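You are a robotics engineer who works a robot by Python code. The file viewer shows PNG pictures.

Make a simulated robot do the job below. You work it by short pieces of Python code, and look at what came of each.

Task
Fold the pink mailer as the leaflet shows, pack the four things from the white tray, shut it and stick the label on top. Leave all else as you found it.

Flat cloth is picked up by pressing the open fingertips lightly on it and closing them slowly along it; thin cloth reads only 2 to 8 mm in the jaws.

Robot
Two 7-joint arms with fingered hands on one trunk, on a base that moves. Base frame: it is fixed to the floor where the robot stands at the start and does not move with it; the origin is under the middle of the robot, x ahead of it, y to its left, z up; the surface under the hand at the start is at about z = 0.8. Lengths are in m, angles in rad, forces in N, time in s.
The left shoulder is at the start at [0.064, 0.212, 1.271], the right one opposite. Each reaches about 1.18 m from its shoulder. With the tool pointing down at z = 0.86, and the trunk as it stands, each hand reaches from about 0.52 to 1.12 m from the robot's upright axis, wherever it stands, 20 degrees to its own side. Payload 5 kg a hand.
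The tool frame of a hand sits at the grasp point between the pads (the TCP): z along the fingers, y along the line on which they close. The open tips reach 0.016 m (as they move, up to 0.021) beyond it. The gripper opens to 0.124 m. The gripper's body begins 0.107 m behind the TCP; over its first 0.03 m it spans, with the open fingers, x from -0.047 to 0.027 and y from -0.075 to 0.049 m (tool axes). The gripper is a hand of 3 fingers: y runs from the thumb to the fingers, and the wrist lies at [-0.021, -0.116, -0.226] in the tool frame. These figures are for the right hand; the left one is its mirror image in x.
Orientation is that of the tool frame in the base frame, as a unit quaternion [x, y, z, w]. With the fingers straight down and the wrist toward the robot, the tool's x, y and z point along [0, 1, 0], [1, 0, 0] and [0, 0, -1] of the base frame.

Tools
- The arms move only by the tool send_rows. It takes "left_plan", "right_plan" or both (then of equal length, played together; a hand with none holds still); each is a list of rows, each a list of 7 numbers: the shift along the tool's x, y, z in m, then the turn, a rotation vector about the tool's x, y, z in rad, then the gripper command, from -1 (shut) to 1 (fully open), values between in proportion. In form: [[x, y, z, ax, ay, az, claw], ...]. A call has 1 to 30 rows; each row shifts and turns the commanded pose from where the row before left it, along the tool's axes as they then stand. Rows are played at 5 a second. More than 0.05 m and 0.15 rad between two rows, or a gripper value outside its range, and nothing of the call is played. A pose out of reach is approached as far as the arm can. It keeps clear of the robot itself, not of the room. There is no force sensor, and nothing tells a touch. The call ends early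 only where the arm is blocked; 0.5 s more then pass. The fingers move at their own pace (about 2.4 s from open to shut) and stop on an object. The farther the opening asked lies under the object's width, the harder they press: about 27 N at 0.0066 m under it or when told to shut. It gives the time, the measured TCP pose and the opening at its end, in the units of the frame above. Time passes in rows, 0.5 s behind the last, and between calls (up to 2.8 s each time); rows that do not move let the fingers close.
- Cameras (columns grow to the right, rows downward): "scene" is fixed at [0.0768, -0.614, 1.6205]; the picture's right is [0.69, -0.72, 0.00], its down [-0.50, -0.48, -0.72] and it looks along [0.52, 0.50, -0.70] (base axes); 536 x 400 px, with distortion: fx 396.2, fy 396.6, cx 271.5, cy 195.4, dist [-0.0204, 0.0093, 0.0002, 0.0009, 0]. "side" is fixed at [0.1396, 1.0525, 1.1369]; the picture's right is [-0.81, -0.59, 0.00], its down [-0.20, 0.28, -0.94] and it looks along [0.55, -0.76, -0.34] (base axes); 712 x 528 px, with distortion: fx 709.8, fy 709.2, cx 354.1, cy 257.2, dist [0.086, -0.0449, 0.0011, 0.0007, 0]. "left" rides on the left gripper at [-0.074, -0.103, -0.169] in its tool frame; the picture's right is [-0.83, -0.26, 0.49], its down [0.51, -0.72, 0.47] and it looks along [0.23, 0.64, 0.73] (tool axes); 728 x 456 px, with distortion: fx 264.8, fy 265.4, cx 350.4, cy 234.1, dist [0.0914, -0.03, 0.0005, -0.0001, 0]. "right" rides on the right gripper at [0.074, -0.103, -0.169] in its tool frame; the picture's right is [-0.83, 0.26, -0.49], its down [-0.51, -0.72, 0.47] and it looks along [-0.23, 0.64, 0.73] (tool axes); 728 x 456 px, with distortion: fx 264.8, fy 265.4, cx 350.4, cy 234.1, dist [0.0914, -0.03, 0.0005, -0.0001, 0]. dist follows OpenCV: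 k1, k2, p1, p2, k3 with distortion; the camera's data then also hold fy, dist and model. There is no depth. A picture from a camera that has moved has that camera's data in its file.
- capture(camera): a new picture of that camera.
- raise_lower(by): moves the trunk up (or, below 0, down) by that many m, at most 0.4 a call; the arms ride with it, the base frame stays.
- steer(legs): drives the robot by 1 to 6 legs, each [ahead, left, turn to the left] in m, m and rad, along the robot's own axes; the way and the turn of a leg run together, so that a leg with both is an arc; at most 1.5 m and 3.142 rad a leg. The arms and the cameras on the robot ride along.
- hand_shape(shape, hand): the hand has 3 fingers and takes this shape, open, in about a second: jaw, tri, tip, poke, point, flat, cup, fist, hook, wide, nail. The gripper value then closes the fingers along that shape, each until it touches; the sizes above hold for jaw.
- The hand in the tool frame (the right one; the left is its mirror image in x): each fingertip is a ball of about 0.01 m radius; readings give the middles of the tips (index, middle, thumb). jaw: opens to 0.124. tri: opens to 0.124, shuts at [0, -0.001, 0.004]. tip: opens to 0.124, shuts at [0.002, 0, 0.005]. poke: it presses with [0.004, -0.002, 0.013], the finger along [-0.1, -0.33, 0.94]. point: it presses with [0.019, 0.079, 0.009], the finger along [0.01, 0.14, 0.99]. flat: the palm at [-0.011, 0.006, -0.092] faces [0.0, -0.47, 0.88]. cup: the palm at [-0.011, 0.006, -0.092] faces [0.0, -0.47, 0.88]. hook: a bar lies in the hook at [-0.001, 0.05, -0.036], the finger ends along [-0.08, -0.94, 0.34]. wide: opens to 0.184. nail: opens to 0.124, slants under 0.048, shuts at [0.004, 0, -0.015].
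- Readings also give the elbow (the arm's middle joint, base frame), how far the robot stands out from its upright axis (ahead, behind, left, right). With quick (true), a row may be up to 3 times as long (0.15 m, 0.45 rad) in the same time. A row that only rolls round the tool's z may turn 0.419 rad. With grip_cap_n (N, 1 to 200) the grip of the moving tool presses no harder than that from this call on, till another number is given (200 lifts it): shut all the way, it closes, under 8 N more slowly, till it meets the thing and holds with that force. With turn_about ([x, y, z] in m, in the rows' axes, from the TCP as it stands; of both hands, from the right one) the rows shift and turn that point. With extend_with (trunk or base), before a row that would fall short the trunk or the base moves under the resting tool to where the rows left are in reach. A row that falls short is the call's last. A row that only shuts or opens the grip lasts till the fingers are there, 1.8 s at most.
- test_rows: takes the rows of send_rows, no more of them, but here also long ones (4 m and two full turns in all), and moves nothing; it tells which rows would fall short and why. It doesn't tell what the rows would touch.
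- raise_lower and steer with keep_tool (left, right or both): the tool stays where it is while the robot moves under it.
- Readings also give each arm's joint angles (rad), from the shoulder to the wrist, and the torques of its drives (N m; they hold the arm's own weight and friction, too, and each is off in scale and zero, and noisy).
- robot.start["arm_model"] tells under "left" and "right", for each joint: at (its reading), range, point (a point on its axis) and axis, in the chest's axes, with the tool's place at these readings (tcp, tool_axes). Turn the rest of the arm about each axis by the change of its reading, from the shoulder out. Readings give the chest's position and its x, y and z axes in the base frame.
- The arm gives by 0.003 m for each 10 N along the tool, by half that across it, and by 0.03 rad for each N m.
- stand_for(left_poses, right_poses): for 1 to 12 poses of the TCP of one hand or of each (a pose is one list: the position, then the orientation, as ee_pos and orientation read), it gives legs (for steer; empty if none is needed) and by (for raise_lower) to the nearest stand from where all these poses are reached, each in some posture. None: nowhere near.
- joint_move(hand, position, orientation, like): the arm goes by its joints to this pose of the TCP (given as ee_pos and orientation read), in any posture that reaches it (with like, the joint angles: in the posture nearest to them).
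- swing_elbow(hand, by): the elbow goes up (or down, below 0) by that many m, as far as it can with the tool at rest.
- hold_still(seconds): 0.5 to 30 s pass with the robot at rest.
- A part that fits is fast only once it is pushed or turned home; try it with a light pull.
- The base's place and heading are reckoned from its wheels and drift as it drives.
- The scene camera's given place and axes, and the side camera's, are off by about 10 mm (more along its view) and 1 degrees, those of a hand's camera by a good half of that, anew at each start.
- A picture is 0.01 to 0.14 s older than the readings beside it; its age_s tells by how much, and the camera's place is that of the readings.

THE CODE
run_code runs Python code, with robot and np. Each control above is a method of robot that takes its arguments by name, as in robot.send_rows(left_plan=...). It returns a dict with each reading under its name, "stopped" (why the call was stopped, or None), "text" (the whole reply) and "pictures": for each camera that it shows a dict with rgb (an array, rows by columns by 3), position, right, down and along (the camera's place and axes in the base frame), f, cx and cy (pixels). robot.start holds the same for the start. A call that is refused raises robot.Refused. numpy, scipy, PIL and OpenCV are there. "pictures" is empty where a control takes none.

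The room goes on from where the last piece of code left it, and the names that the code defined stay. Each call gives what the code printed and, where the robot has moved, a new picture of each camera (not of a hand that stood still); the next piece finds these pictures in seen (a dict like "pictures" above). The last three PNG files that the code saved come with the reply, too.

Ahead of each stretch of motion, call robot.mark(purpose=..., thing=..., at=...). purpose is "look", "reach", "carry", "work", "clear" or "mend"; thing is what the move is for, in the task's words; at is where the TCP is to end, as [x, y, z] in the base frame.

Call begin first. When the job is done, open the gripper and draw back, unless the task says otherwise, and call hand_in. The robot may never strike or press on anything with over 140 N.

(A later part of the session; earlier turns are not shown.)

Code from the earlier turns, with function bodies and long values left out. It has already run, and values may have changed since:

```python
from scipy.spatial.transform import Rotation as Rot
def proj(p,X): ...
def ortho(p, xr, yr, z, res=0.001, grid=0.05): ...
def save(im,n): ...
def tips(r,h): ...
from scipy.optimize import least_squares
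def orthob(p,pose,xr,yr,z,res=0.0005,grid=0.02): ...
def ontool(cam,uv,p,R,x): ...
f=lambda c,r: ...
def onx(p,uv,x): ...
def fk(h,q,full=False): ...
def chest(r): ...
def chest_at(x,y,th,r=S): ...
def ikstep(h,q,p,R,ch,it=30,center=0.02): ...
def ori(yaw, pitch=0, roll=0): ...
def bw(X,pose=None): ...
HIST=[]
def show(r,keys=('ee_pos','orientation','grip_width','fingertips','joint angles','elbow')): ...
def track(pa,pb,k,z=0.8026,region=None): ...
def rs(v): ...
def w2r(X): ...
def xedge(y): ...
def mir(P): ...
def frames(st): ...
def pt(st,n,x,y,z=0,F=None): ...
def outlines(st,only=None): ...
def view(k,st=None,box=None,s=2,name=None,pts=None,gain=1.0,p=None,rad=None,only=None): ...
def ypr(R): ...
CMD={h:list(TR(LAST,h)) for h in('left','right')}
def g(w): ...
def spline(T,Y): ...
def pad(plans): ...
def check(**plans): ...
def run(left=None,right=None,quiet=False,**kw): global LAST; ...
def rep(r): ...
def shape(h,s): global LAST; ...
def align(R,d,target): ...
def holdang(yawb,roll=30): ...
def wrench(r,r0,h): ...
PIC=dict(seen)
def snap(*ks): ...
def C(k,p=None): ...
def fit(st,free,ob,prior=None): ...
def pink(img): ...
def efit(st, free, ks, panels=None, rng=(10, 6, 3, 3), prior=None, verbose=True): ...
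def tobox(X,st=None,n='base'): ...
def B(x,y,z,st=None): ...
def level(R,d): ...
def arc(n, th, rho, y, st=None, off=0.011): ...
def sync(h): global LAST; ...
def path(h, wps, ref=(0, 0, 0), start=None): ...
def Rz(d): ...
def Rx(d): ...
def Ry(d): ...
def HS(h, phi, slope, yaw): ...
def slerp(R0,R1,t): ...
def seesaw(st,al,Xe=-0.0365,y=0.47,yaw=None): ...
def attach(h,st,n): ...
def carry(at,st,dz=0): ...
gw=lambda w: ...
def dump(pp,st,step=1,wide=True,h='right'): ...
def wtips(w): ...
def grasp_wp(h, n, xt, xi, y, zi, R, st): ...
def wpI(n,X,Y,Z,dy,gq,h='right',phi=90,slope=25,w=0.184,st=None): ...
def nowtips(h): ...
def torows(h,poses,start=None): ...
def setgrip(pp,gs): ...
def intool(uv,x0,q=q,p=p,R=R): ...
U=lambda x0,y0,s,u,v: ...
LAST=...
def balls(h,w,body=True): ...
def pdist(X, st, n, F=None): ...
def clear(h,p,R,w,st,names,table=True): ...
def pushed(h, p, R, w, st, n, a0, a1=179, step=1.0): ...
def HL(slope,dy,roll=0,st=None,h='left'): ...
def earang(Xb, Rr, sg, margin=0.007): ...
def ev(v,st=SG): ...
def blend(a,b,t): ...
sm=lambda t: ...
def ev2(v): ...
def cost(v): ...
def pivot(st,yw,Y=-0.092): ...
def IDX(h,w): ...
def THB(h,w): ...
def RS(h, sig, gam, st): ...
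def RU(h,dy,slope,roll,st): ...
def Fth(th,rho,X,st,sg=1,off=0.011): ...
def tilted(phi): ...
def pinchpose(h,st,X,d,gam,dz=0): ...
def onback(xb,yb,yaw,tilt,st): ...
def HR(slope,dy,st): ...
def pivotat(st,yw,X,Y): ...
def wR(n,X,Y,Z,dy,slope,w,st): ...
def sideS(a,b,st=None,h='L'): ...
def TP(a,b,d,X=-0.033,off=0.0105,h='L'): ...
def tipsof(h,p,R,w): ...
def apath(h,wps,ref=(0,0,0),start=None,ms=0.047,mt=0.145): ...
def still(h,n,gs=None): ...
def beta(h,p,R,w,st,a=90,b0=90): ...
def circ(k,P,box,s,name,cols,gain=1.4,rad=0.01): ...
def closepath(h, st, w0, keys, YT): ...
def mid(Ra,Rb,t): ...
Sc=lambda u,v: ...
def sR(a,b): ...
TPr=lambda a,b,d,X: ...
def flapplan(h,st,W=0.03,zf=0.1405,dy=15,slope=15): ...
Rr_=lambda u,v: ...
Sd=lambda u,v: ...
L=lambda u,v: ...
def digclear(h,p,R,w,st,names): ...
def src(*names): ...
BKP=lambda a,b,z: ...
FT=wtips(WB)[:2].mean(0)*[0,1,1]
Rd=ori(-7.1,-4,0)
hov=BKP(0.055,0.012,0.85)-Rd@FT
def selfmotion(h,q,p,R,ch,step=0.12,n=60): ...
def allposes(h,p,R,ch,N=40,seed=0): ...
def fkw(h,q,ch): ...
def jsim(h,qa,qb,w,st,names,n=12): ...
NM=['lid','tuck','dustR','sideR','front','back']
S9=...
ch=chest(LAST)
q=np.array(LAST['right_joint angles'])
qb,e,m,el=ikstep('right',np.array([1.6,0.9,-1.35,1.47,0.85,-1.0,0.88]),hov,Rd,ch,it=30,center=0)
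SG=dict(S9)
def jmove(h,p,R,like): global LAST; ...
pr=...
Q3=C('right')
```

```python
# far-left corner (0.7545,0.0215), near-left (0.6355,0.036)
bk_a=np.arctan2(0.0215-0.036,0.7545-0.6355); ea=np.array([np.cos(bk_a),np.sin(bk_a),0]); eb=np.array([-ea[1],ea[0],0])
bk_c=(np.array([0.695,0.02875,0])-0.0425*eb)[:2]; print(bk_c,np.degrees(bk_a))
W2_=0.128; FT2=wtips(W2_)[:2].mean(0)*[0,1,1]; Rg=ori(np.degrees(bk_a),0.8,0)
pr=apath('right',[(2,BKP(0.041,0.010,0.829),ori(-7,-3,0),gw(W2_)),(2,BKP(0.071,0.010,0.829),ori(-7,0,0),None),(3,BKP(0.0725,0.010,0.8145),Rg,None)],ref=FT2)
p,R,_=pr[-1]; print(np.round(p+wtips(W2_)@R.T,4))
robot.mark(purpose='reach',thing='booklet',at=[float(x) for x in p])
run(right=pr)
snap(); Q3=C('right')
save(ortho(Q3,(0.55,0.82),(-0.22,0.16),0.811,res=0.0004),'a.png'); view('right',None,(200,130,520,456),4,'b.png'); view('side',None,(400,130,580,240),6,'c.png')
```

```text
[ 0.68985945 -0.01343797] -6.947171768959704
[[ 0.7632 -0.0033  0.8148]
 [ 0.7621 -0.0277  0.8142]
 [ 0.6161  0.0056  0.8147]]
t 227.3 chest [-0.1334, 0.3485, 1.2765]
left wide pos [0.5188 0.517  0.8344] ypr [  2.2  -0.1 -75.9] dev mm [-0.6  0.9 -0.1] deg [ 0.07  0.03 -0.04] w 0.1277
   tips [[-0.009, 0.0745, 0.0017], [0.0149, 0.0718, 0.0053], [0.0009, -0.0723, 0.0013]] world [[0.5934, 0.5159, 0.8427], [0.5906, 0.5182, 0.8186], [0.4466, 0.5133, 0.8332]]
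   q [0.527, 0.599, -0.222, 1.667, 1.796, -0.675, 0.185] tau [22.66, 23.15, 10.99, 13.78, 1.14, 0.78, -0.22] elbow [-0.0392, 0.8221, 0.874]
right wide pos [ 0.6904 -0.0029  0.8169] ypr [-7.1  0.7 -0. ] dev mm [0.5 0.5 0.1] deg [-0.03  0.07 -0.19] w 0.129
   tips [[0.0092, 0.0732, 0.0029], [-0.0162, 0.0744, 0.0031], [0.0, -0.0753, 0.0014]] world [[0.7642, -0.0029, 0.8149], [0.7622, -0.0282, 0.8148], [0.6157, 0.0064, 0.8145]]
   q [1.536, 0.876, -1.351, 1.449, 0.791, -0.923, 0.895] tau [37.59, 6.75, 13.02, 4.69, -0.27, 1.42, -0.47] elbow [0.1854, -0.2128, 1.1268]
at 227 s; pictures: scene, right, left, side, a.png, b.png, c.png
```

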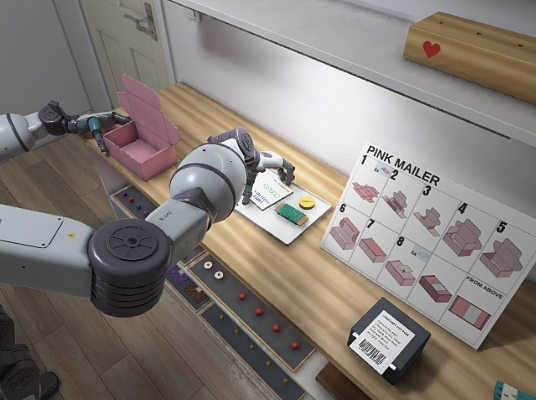

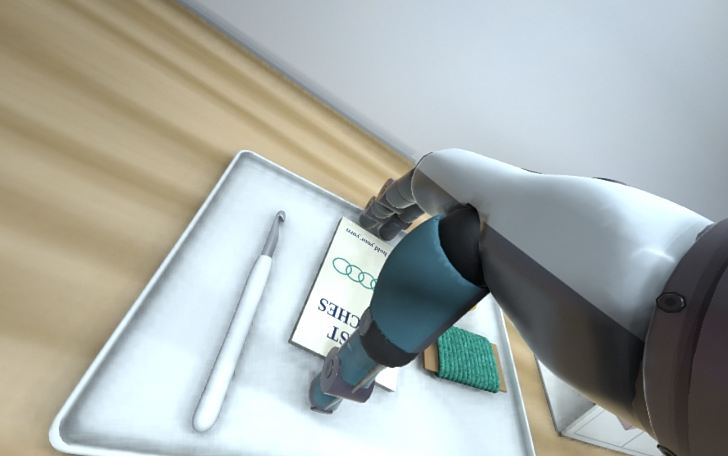

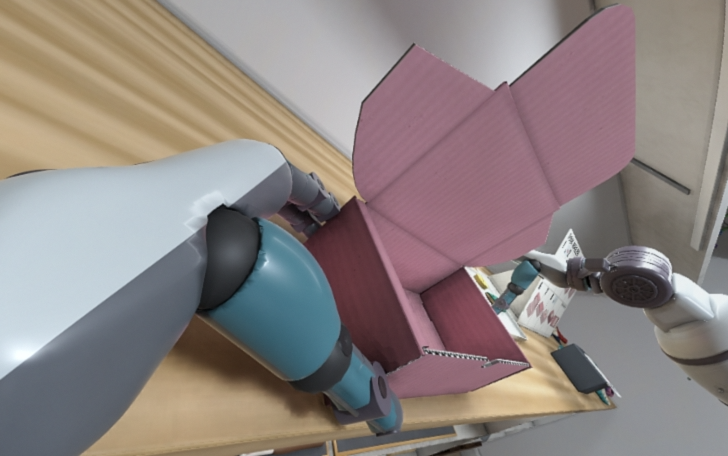

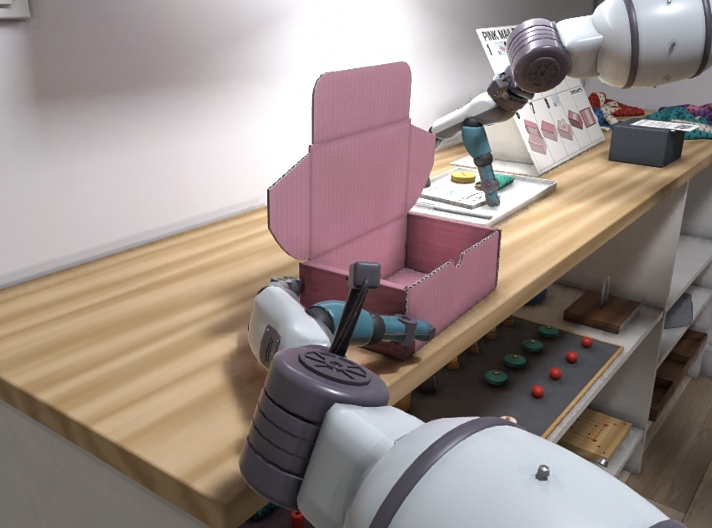

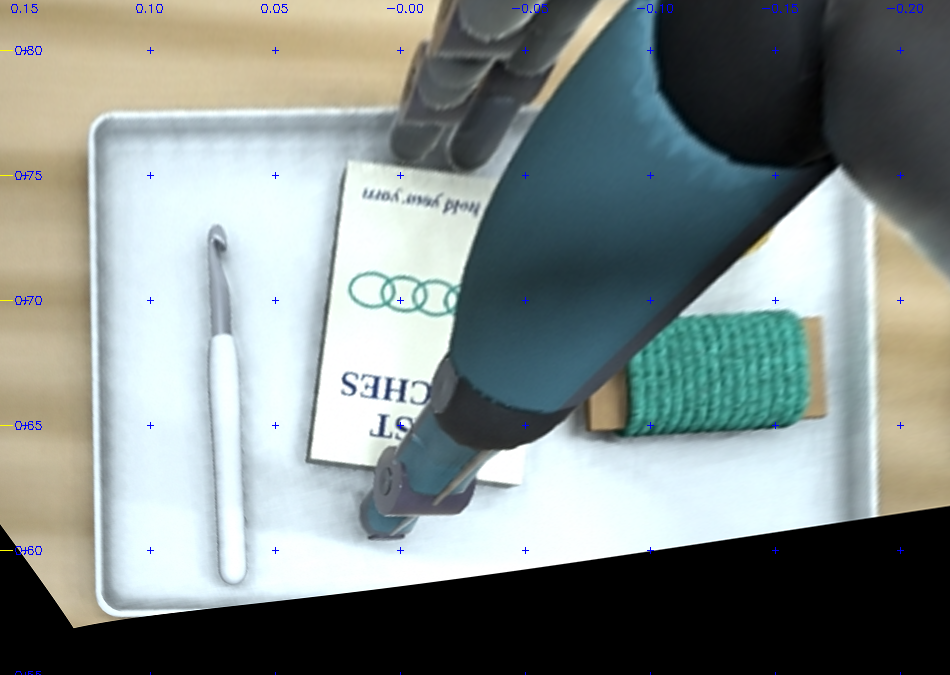

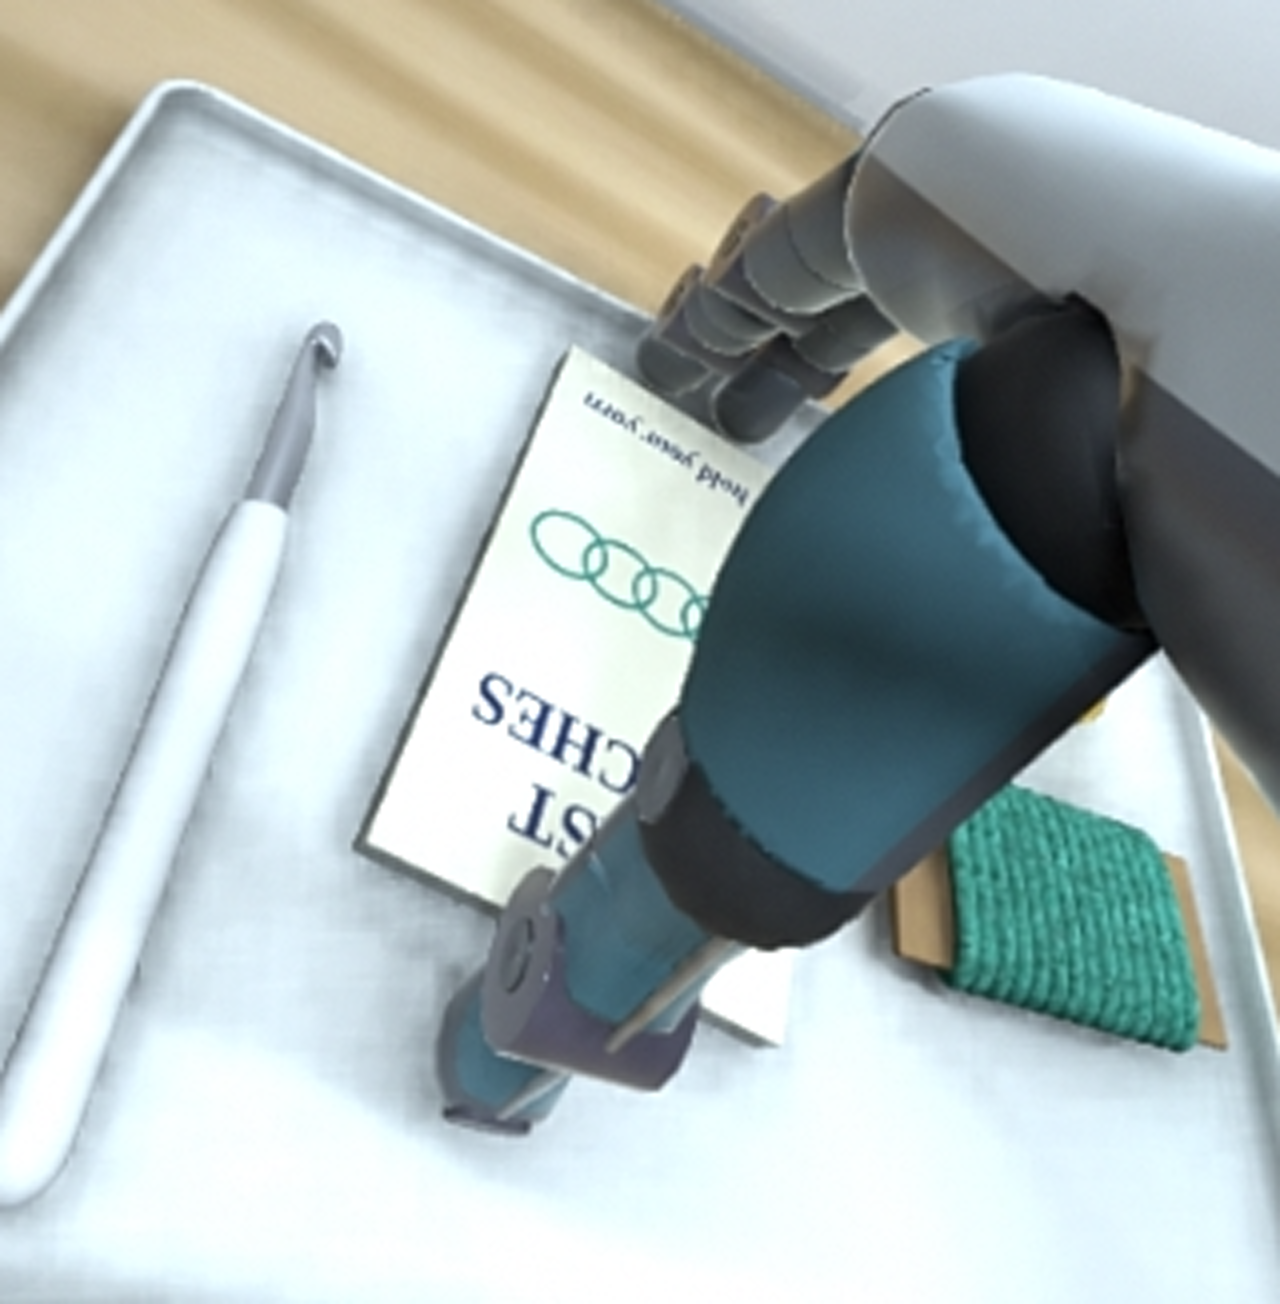

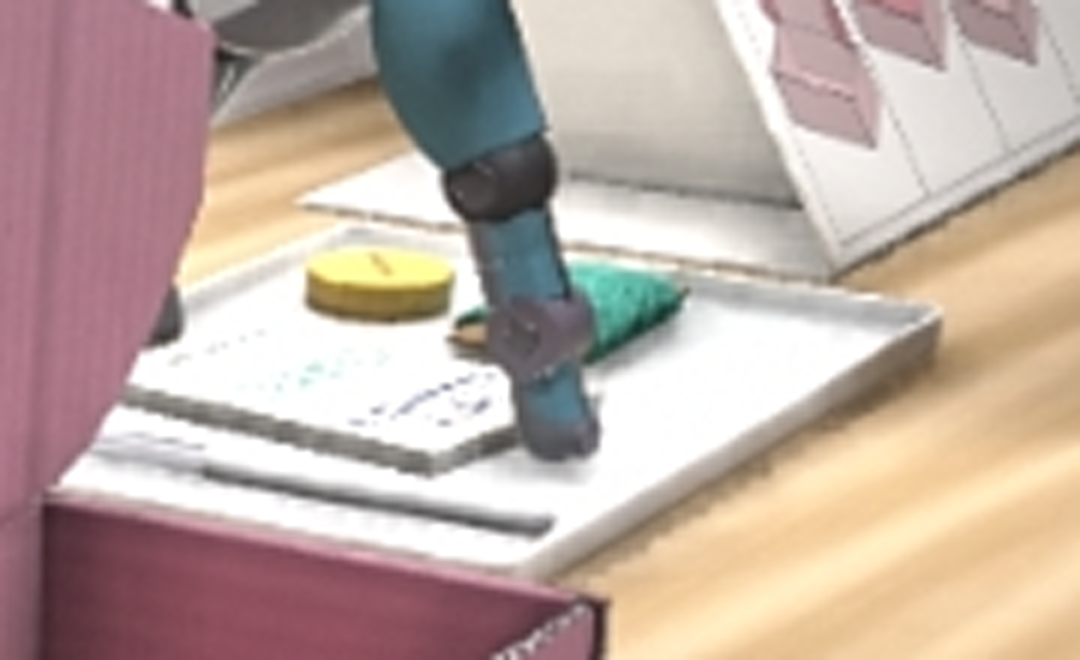

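```python
p,R=CMD['right']; p1=p-0.002*ea+[0,0,-0.0008]
robot.mark(purpose='reach',thing='booklet',at=[float(x) for x in p1])
run(right=[(p1,R,-1.0)]+[(p1,R,-1.0)]*3,grip_cap_n=12)
robot.mark(purpose='carry',thing='booklet',at=[float(x) for x in B(-0.02,-0.004,0.016,SG)])
pr=apath('right',[(3,p1+[-0.003,0.002,0.03],R,None)])
run(right=pr)
snap(); Q3=C('right')
view('right',None,(200,130,520,456),4,'b.png'); view('side',None,(400,110,580,240),6,'c.png')
```

```text
t 228.5 chest [-0.1337, 0.3488, 1.2765]
left wide pos [0.5185 0.5172 0.8343] ypr [  2.2  -0.1 -75.9] dev mm [-0.9  1.1 -0.2] deg [ 0.07  0.03 -0.04] w 0.1269
   tips [[-0.0076, 0.0734, 0.0019], [0.0149, 0.0718, 0.0053], [-0.0001, -0.0736, 0.0015]] world [[0.592, 0.5163, 0.8412], [0.5903, 0.5184, 0.8185], [0.445, 0.513, 0.8341]]
   q [0.527, 0.599, -0.222, 1.667, 1.796, -0.675, 0.183] tau [21.87, 22.65, 11.09, 13.94, 1.14, 0.72, -0.12] elbow [-0.0392, 0.8221, 0.874]
right wide pos [ 0.6882 -0.0024  0.8172] ypr [-7.1  1.  -0.1] dev mm [0.3 0.7 1.2] deg [-0.12 -0.17 -0.19] w 0.1158
   tips [[0.0088, 0.0684, 0.0055], [-0.0162, 0.0685, 0.0036], [-0.0005, -0.0706, 0.003]] world [[0.7572, -0.0022, 0.8129], [0.7542, -0.027, 0.8148], [0.6181, 0.0059, 0.813]]
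   q [1.534, 0.88, -1.349, 1.456, 0.785, -0.92, 0.901] tau [34.65, 5.71, 11.51, 2.97, 0.07, 0.56, -0.59] elbow [0.1823, -0.2114, 1.1271]
t 229.6 chest [-0.1335, 0.3486, 1.277]
left wide pos [0.5188 0.517  0.8343] ypr [  1.   1. -76.] dev mm [-0.6  0.9 -0.2] deg [ 0.01 -0.24 -0.24] w 0.125
   tips [[-0.0076, 0.0734, 0.0019], [0.0164, 0.0721, 0.0058], [-0.0001, -0.0736, 0.0015]] world [[0.5923, 0.5158, 0.8415], [0.591, 0.5178, 0.8173], [0.4453, 0.513, 0.8337]]
   q [0.525, 0.597, -0.22, 1.665, 1.798, -0.677, 0.18] tau [22.38, 23.33, 10.8, 13.78, 1.08, 0.93, -0.17] elbow [-0.04, 0.8187, 0.8744]
right wide pos [ 0.6848 -0.0017  0.8465] ypr [-7.1  0.6  0. ] dev mm [-0.1 -0.6  0.5] deg [ 0.06  0.15 -0.19] w 0.1142
   tips [[0.0078, 0.0532, 0.0088], [-0.0146, 0.0671, 0.0048], [-0.0003, -0.0603, 0.0053]] world [[0.7387, -0.0006, 0.8383], [0.7496, -0.0245, 0.8424], [0.625, 0.0055, 0.8405]]
   q [1.566, 0.899, -1.351, 1.496, 0.813, -0.962, 0.897] tau [39.63, 5.52, 13.43, 2.93, -0.52, 1.21, -0.48] elbow [0.1829, -0.2154, 1.1398]
at 230 s; pictures: scene, right, left, side, b.png, c.png
```

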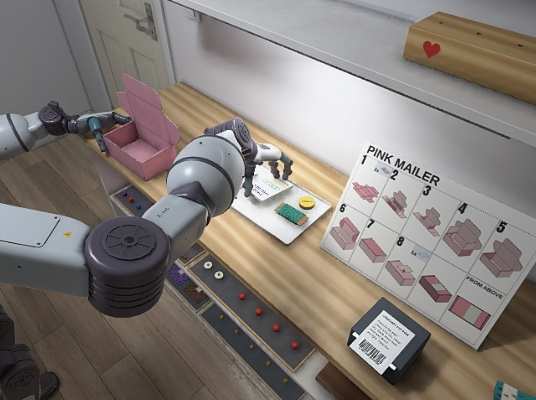

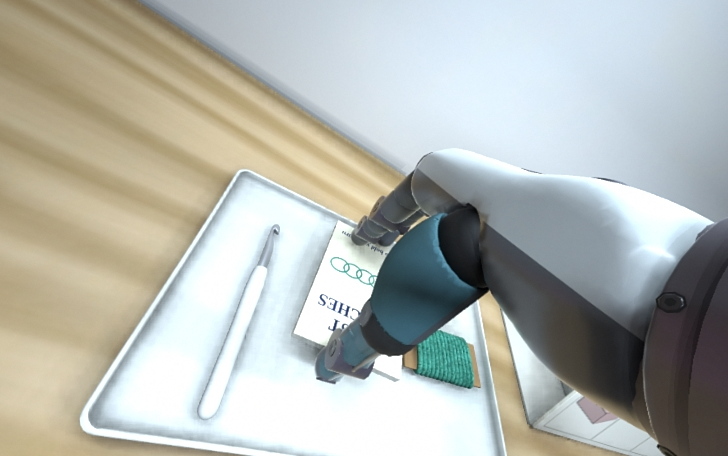

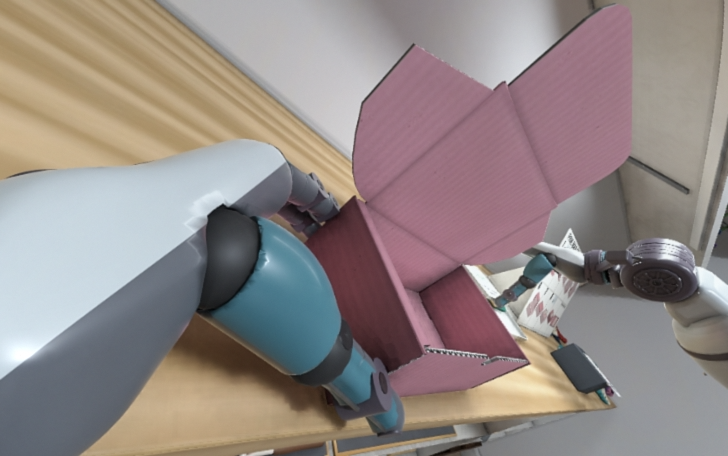

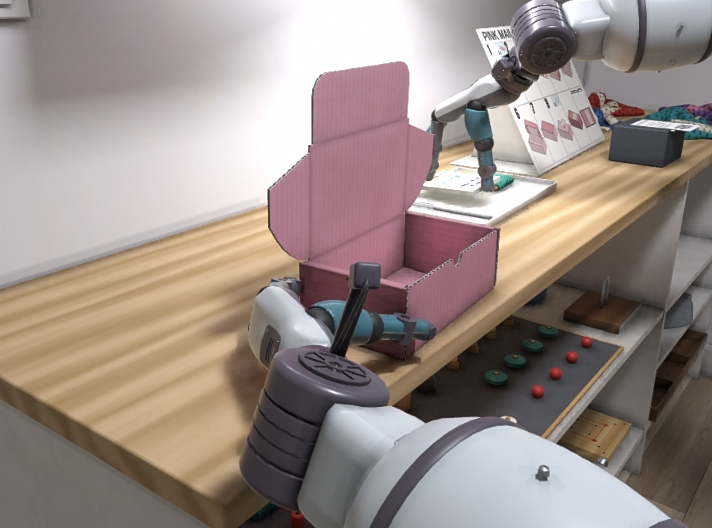

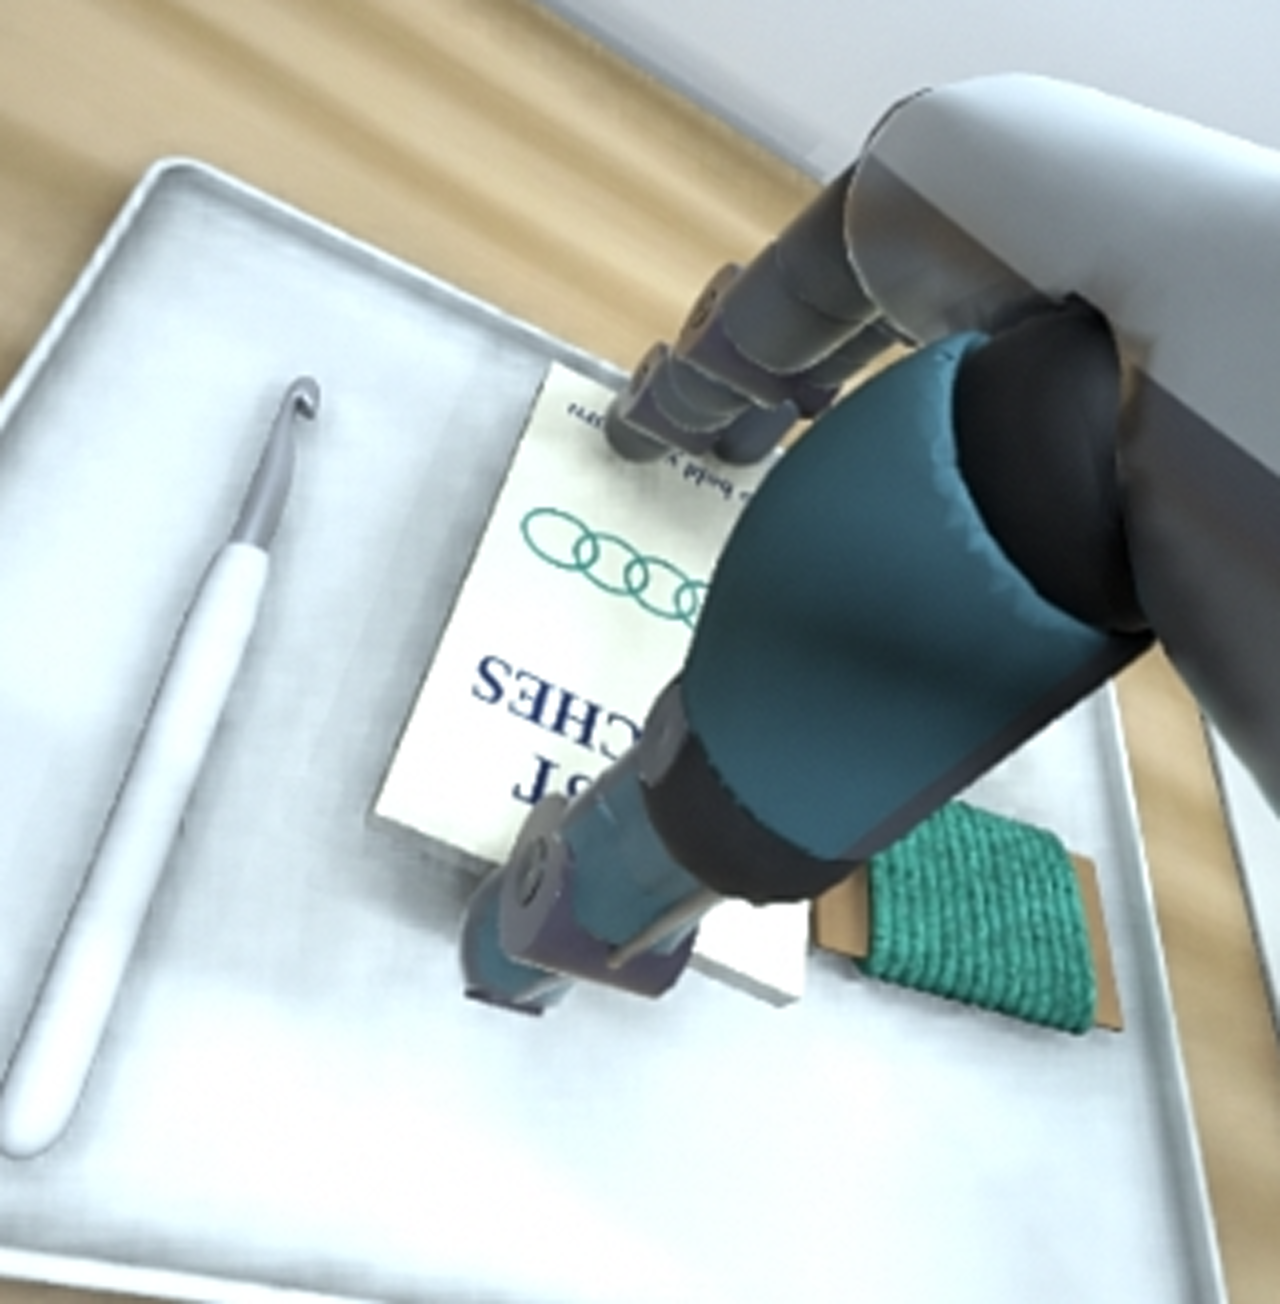

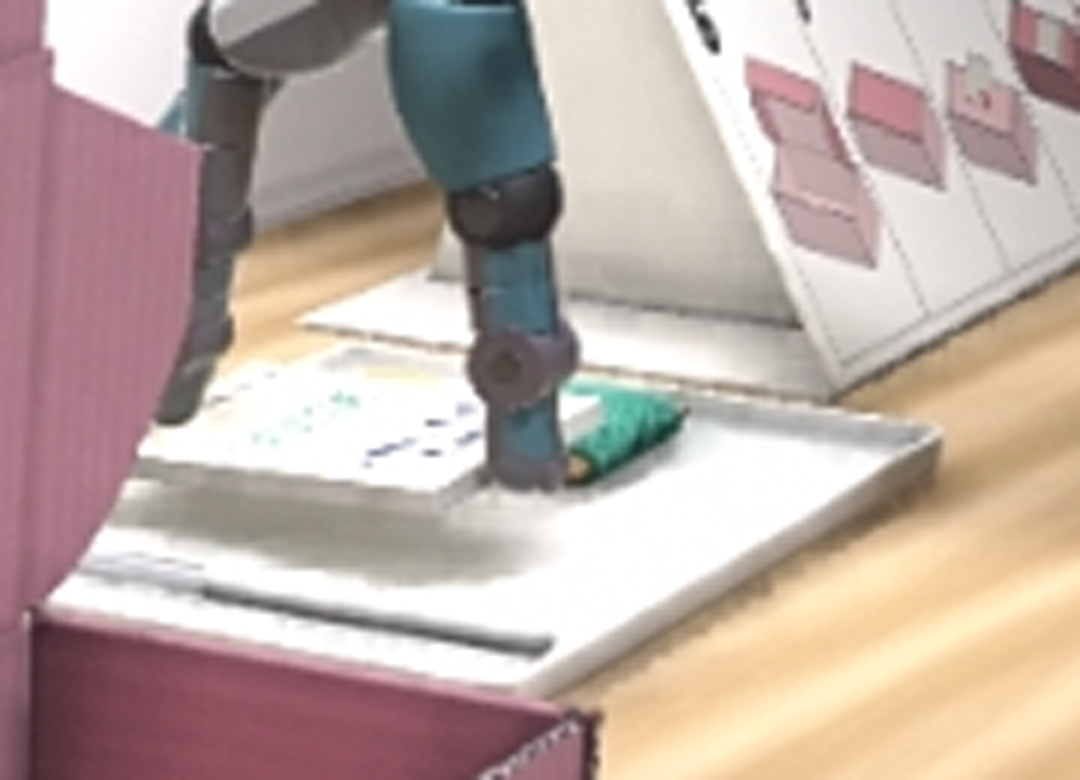

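```python
old=PIC['right']['rgb'].copy()
snap(); Q3=C('right')
print(robot.capture(camera='right')['text'])
view('right',None,(200,130,520,456),4,'b.png'); view('side',None,(400,110,580,240),6,'c.png'); view('scene',None,(200,120,340,250),8,'a.png')
```

```text
taken
at 230 s; pictures: b.png, c.png, a.png
```

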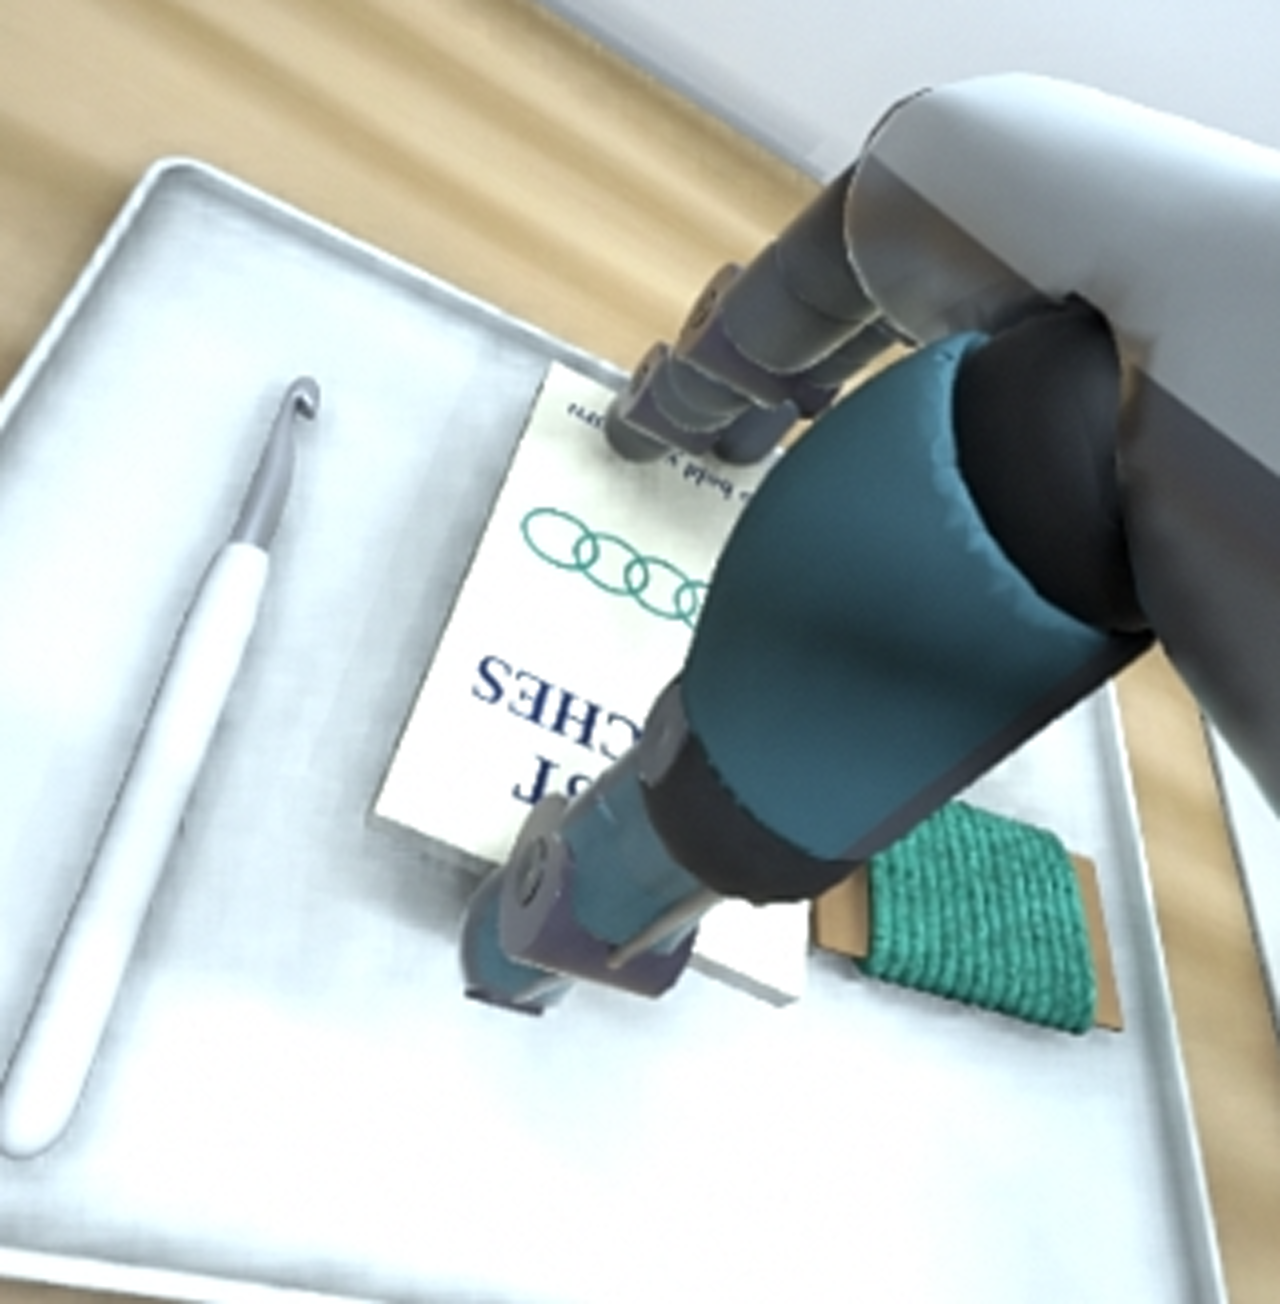

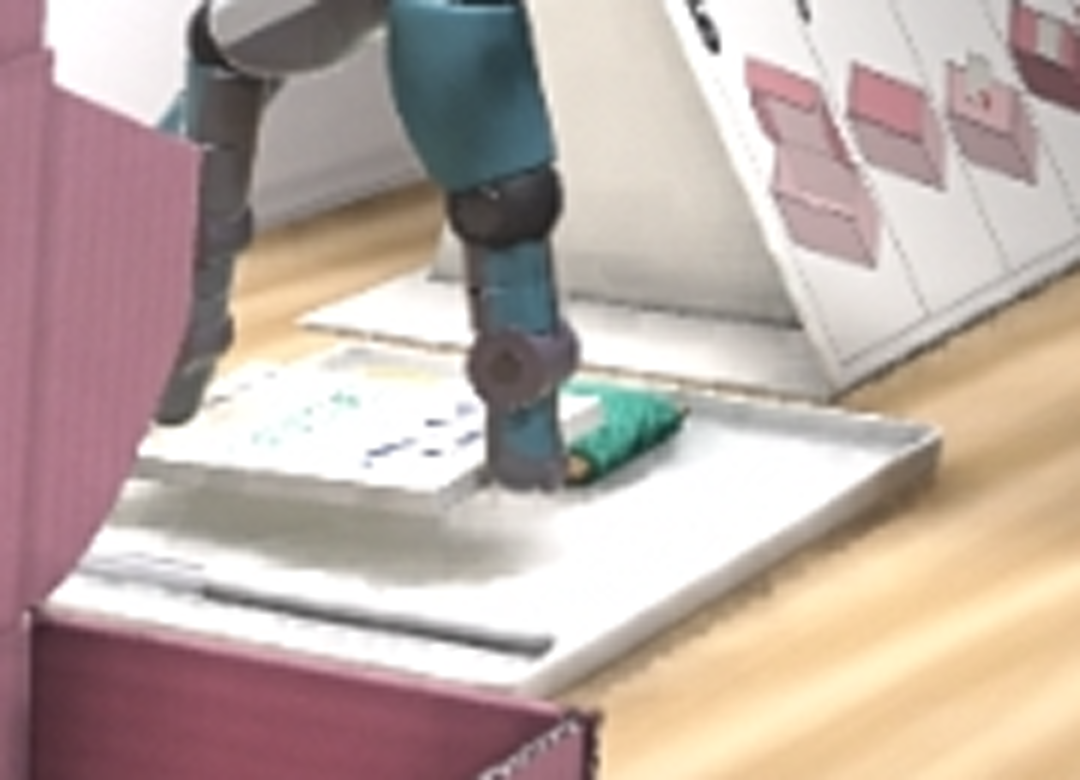

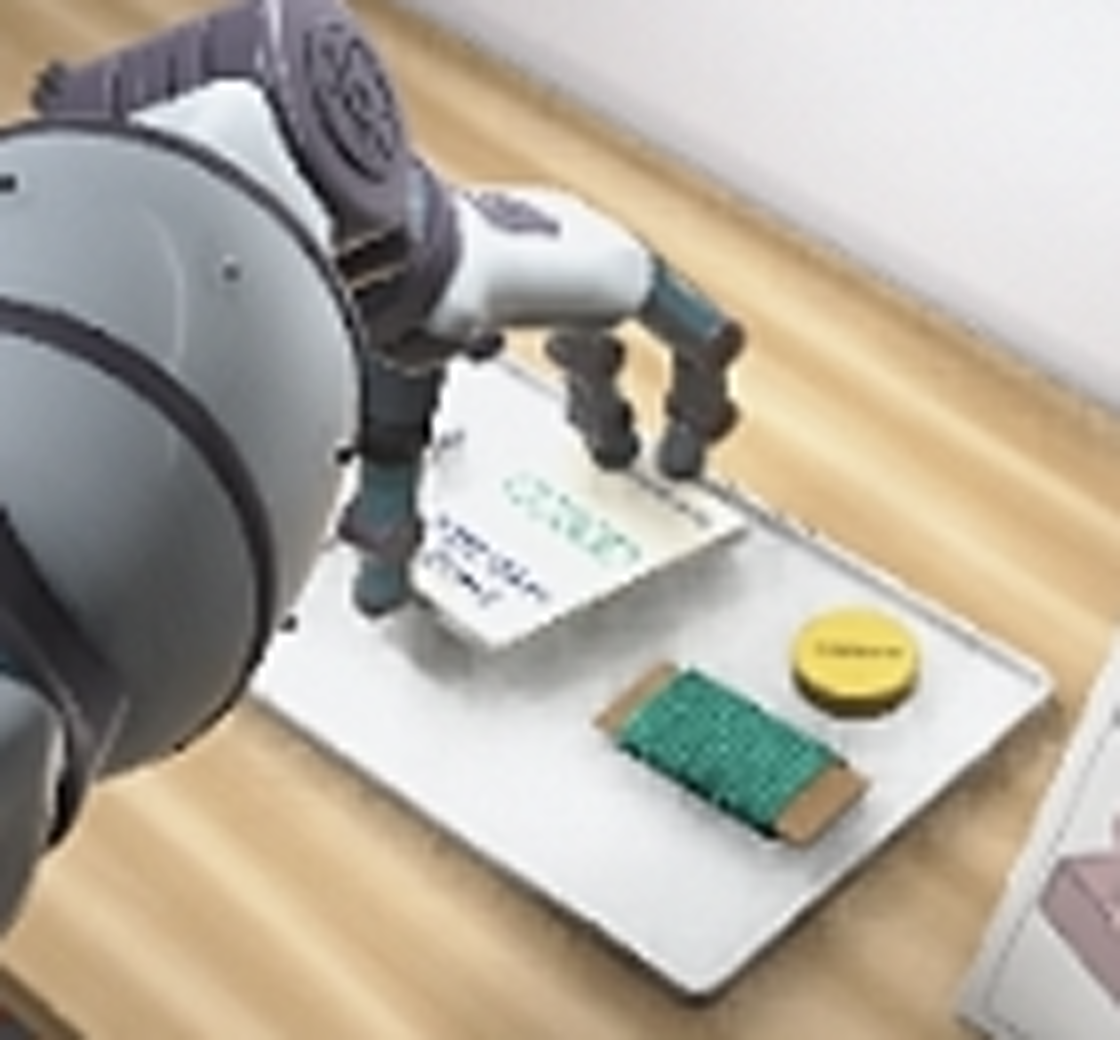

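```python
def rectfit(ob,x0,L=0.120,Wd=0.085):
    def f(v):
        R=Rot.from_euler('ZYX',v[3:6],degrees=True).as_matrix()
        return np.concatenate([(proj(C(k),v[:3]+R@np.array([a*L/2,b*Wd/2,0]))[0]-uv)*wt for k,a,b,uv,wt in ob])
    s=least_squares(f,x0,x_scale=[.001]*3+[1]*3); print(np.round(s.x,4),np.round(s.fun,1)); return s.x[:3],Rot.from_euler('ZYX',s.x[3:6],degrees=True).as_matrix()
ob=[('right',1,1,U(200,130,4,552,362),1),('right',-1,1,U(200,130,4,375,815),1),('right',-1,-1,U(200,130,4,802,995),1),
    ('scene',-1,-1,U(200,120,8,495,640),1),('scene',1,-1,U(200,120,8,745,520),1),('side',-1,1,U(400,110,6,437,490),1),('side',-1,-1,U(400,110,6,603,400),1)]
pb,Rb_=rectfit(ob,[0.69,-0.013,0.835,-7,0,0])
T_=tips(LAST,'right'); print(np.round((T_-pb)@Rb_,4)); print(np.round((nowtips('right')-pb)@Rb_,4))
circ('right',list(T_),(280,180,440,400),6,'a.png',[(255,0,0),(0,255,0),(0,0,255)],gain=1.0)
circ('scene',list(T_),(230,150,310,215),14,'b.png',[(255,0,0),(0,255,0),(0,0,255)],gain=1.0)
```

```text
[ 0.6927 -0.0119  0.8332 -6.6713  4.7503 -6.9505] [-0.7 -0.6 -0.6 -0.7  0.7  0.3  0.5  1.4  1.1  0.5  0.3  0.5  1.2 -0.3]
[[ 0.0437  0.0154  0.0107]
 [ 0.057  -0.0075  0.0132]
 [-0.0697  0.0092  0.0027]]
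[[ 0.043   0.016   0.0104]
 [ 0.0563 -0.007   0.0128]
 [-0.0697  0.0097  0.0022]]
at 230 s; pictures: scene, side, a.png, b.png
```

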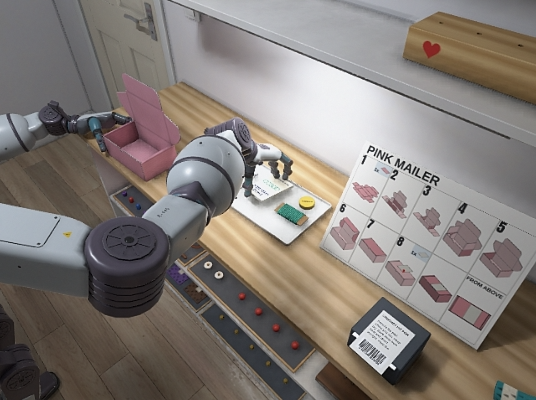

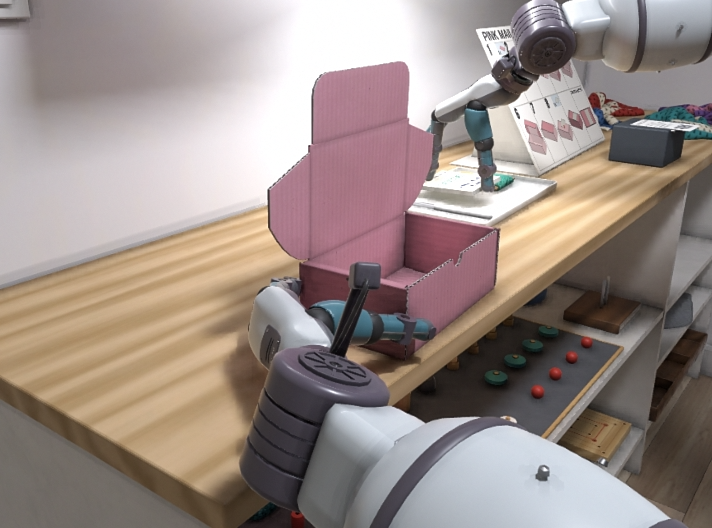

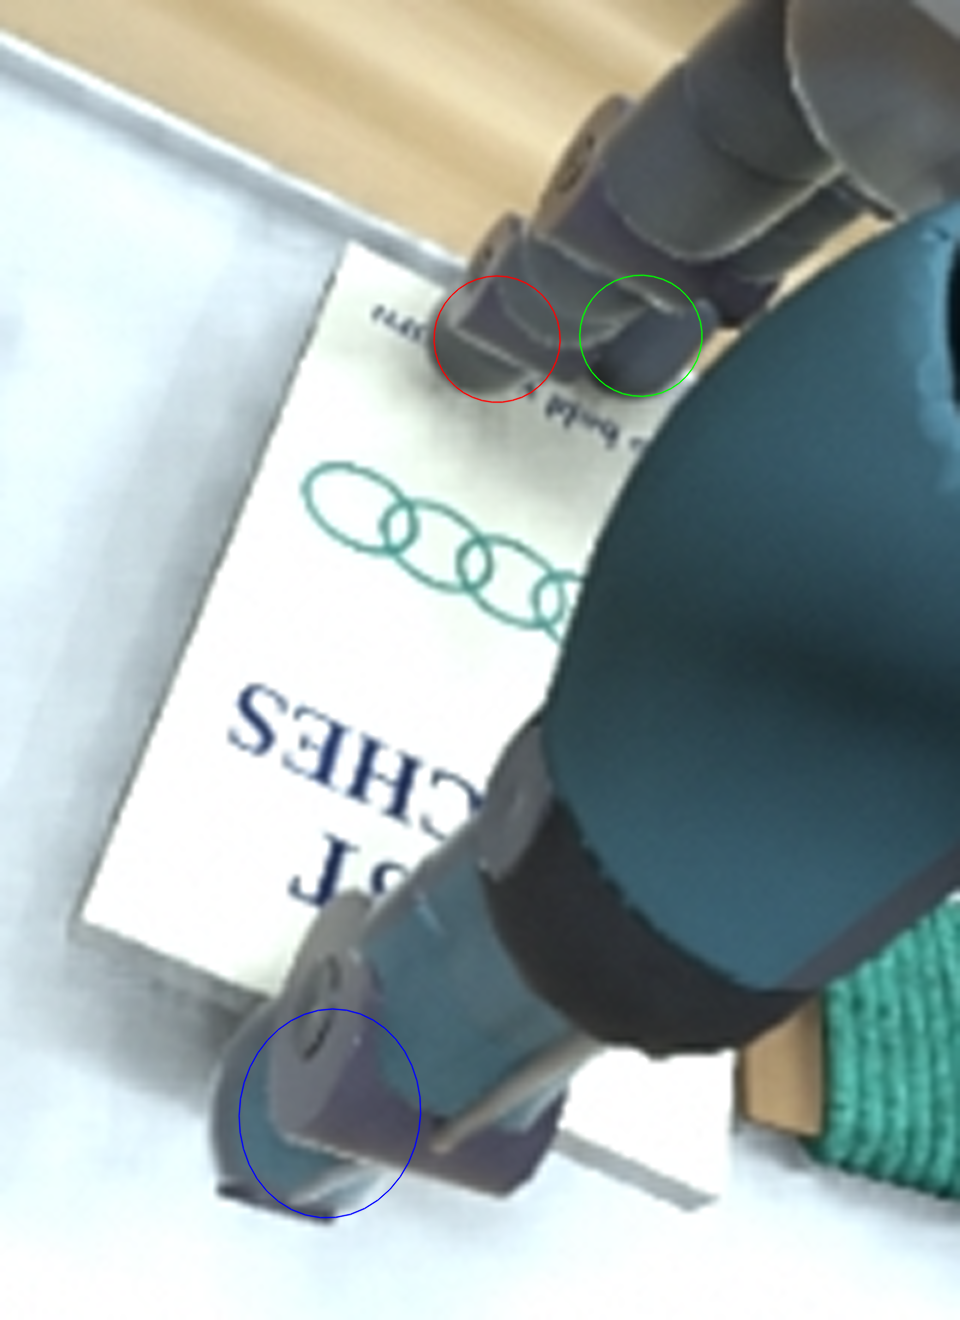

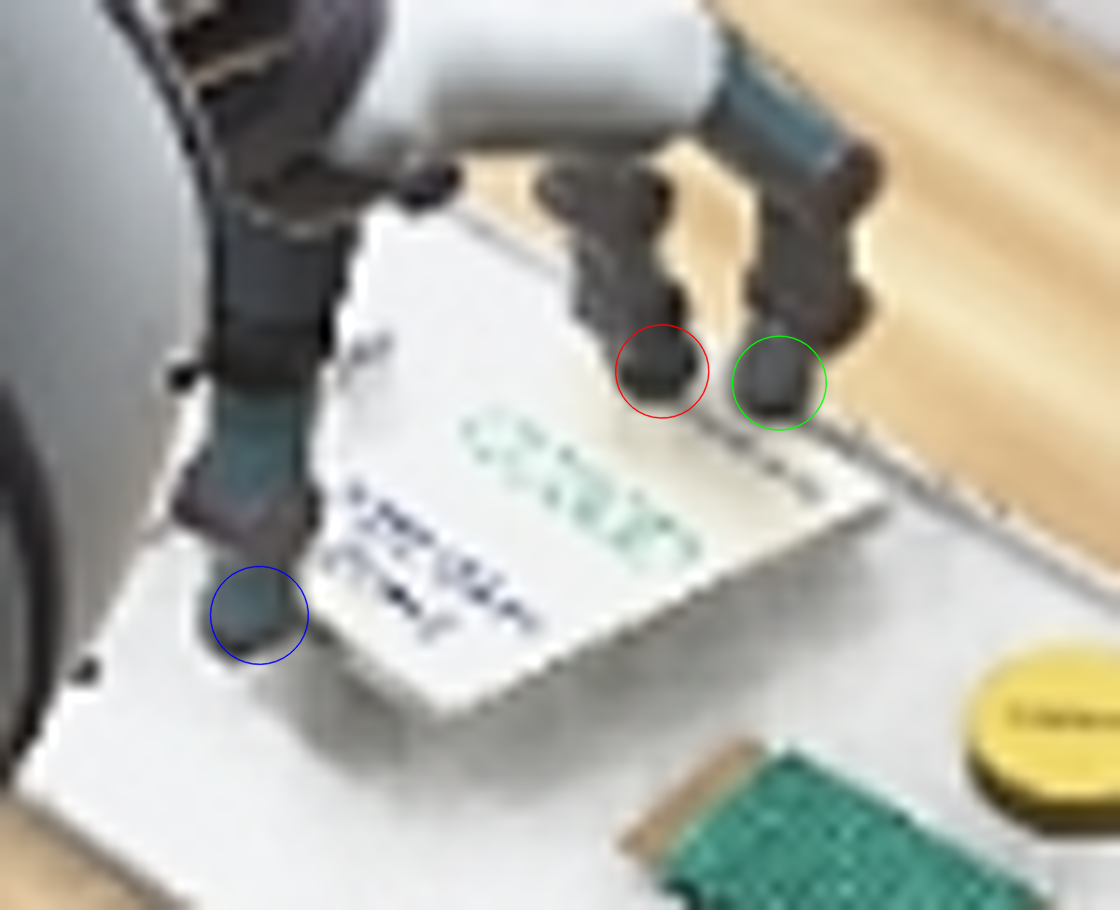

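```python
p,R=CMD['right']
robot.mark(purpose='mend',thing='booklet',at=[float(x) for x in p])
run(right=[(p,R,gw(0.128))])
snap(); Q3=C('right')
save(ortho(Q3,(0.55,0.82),(-0.22,0.16),0.81,res=0.0004),'a.png'); view('right',None,(200,130,520,456),4,'b.png'); view('side',None,(400,110,580,240),6,'c.png')
print([(h_['time'],list(h_['pictures'])) for h_ in HIST[-7:]])
```

```text
t 231.3 chest [-0.1333, 0.3485, 1.277]
left wide pos [0.5189 0.5169 0.8339] ypr [  1.   1. -76.] dev mm [-0.5  0.8 -0.6] deg [ 0.03 -0.25 -0.13] w 0.0978
   tips [[-0.0081, 0.0579, 0.0048], [0.0153, 0.0595, 0.0055], [0.0, -0.0613, 0.0029]] world [[0.577, 0.5124, 0.8409], [0.5785, 0.5174, 0.818], [0.4577, 0.5119, 0.8329]]
   q [0.525, 0.599, -0.222, 1.665, 1.796, -0.675, 0.183] tau [22.4, 23.55, 10.91, 14.45, 1.28, 0.78, -0.13] elbow [-0.0383, 0.8211, 0.8779]
right wide pos [ 0.685  -0.0018  0.8465] ypr [-7.1  0.5  0. ] dev mm [ 0.1 -0.7  0.5] deg [ 0.07  0.31 -0.19] w 0.1237
   tips [[0.0086, 0.0691, 0.0046], [-0.0164, 0.0742, 0.0036], [-0.0001, -0.0754, 0.0009]] world [[0.7547, -0.0018, 0.8425], [0.7566, -0.0273, 0.8435], [0.6102, 0.0075, 0.845]]
   q [1.566, 0.899, -1.351, 1.496, 0.815, -0.962, 0.897] tau [37.84, 5.84, 13.26, 3.18, -0.56, 1.32, -0.39] elbow [0.1829, -0.2154, 1.1398]
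[(220.1, []), (223.6, []), (225.6, []), (227.3, []), (228.5, []), (229.6, []), (231.3, [])]
at 232 s; pictures: scene, right, left, side, a.png, b.png, c.png
```

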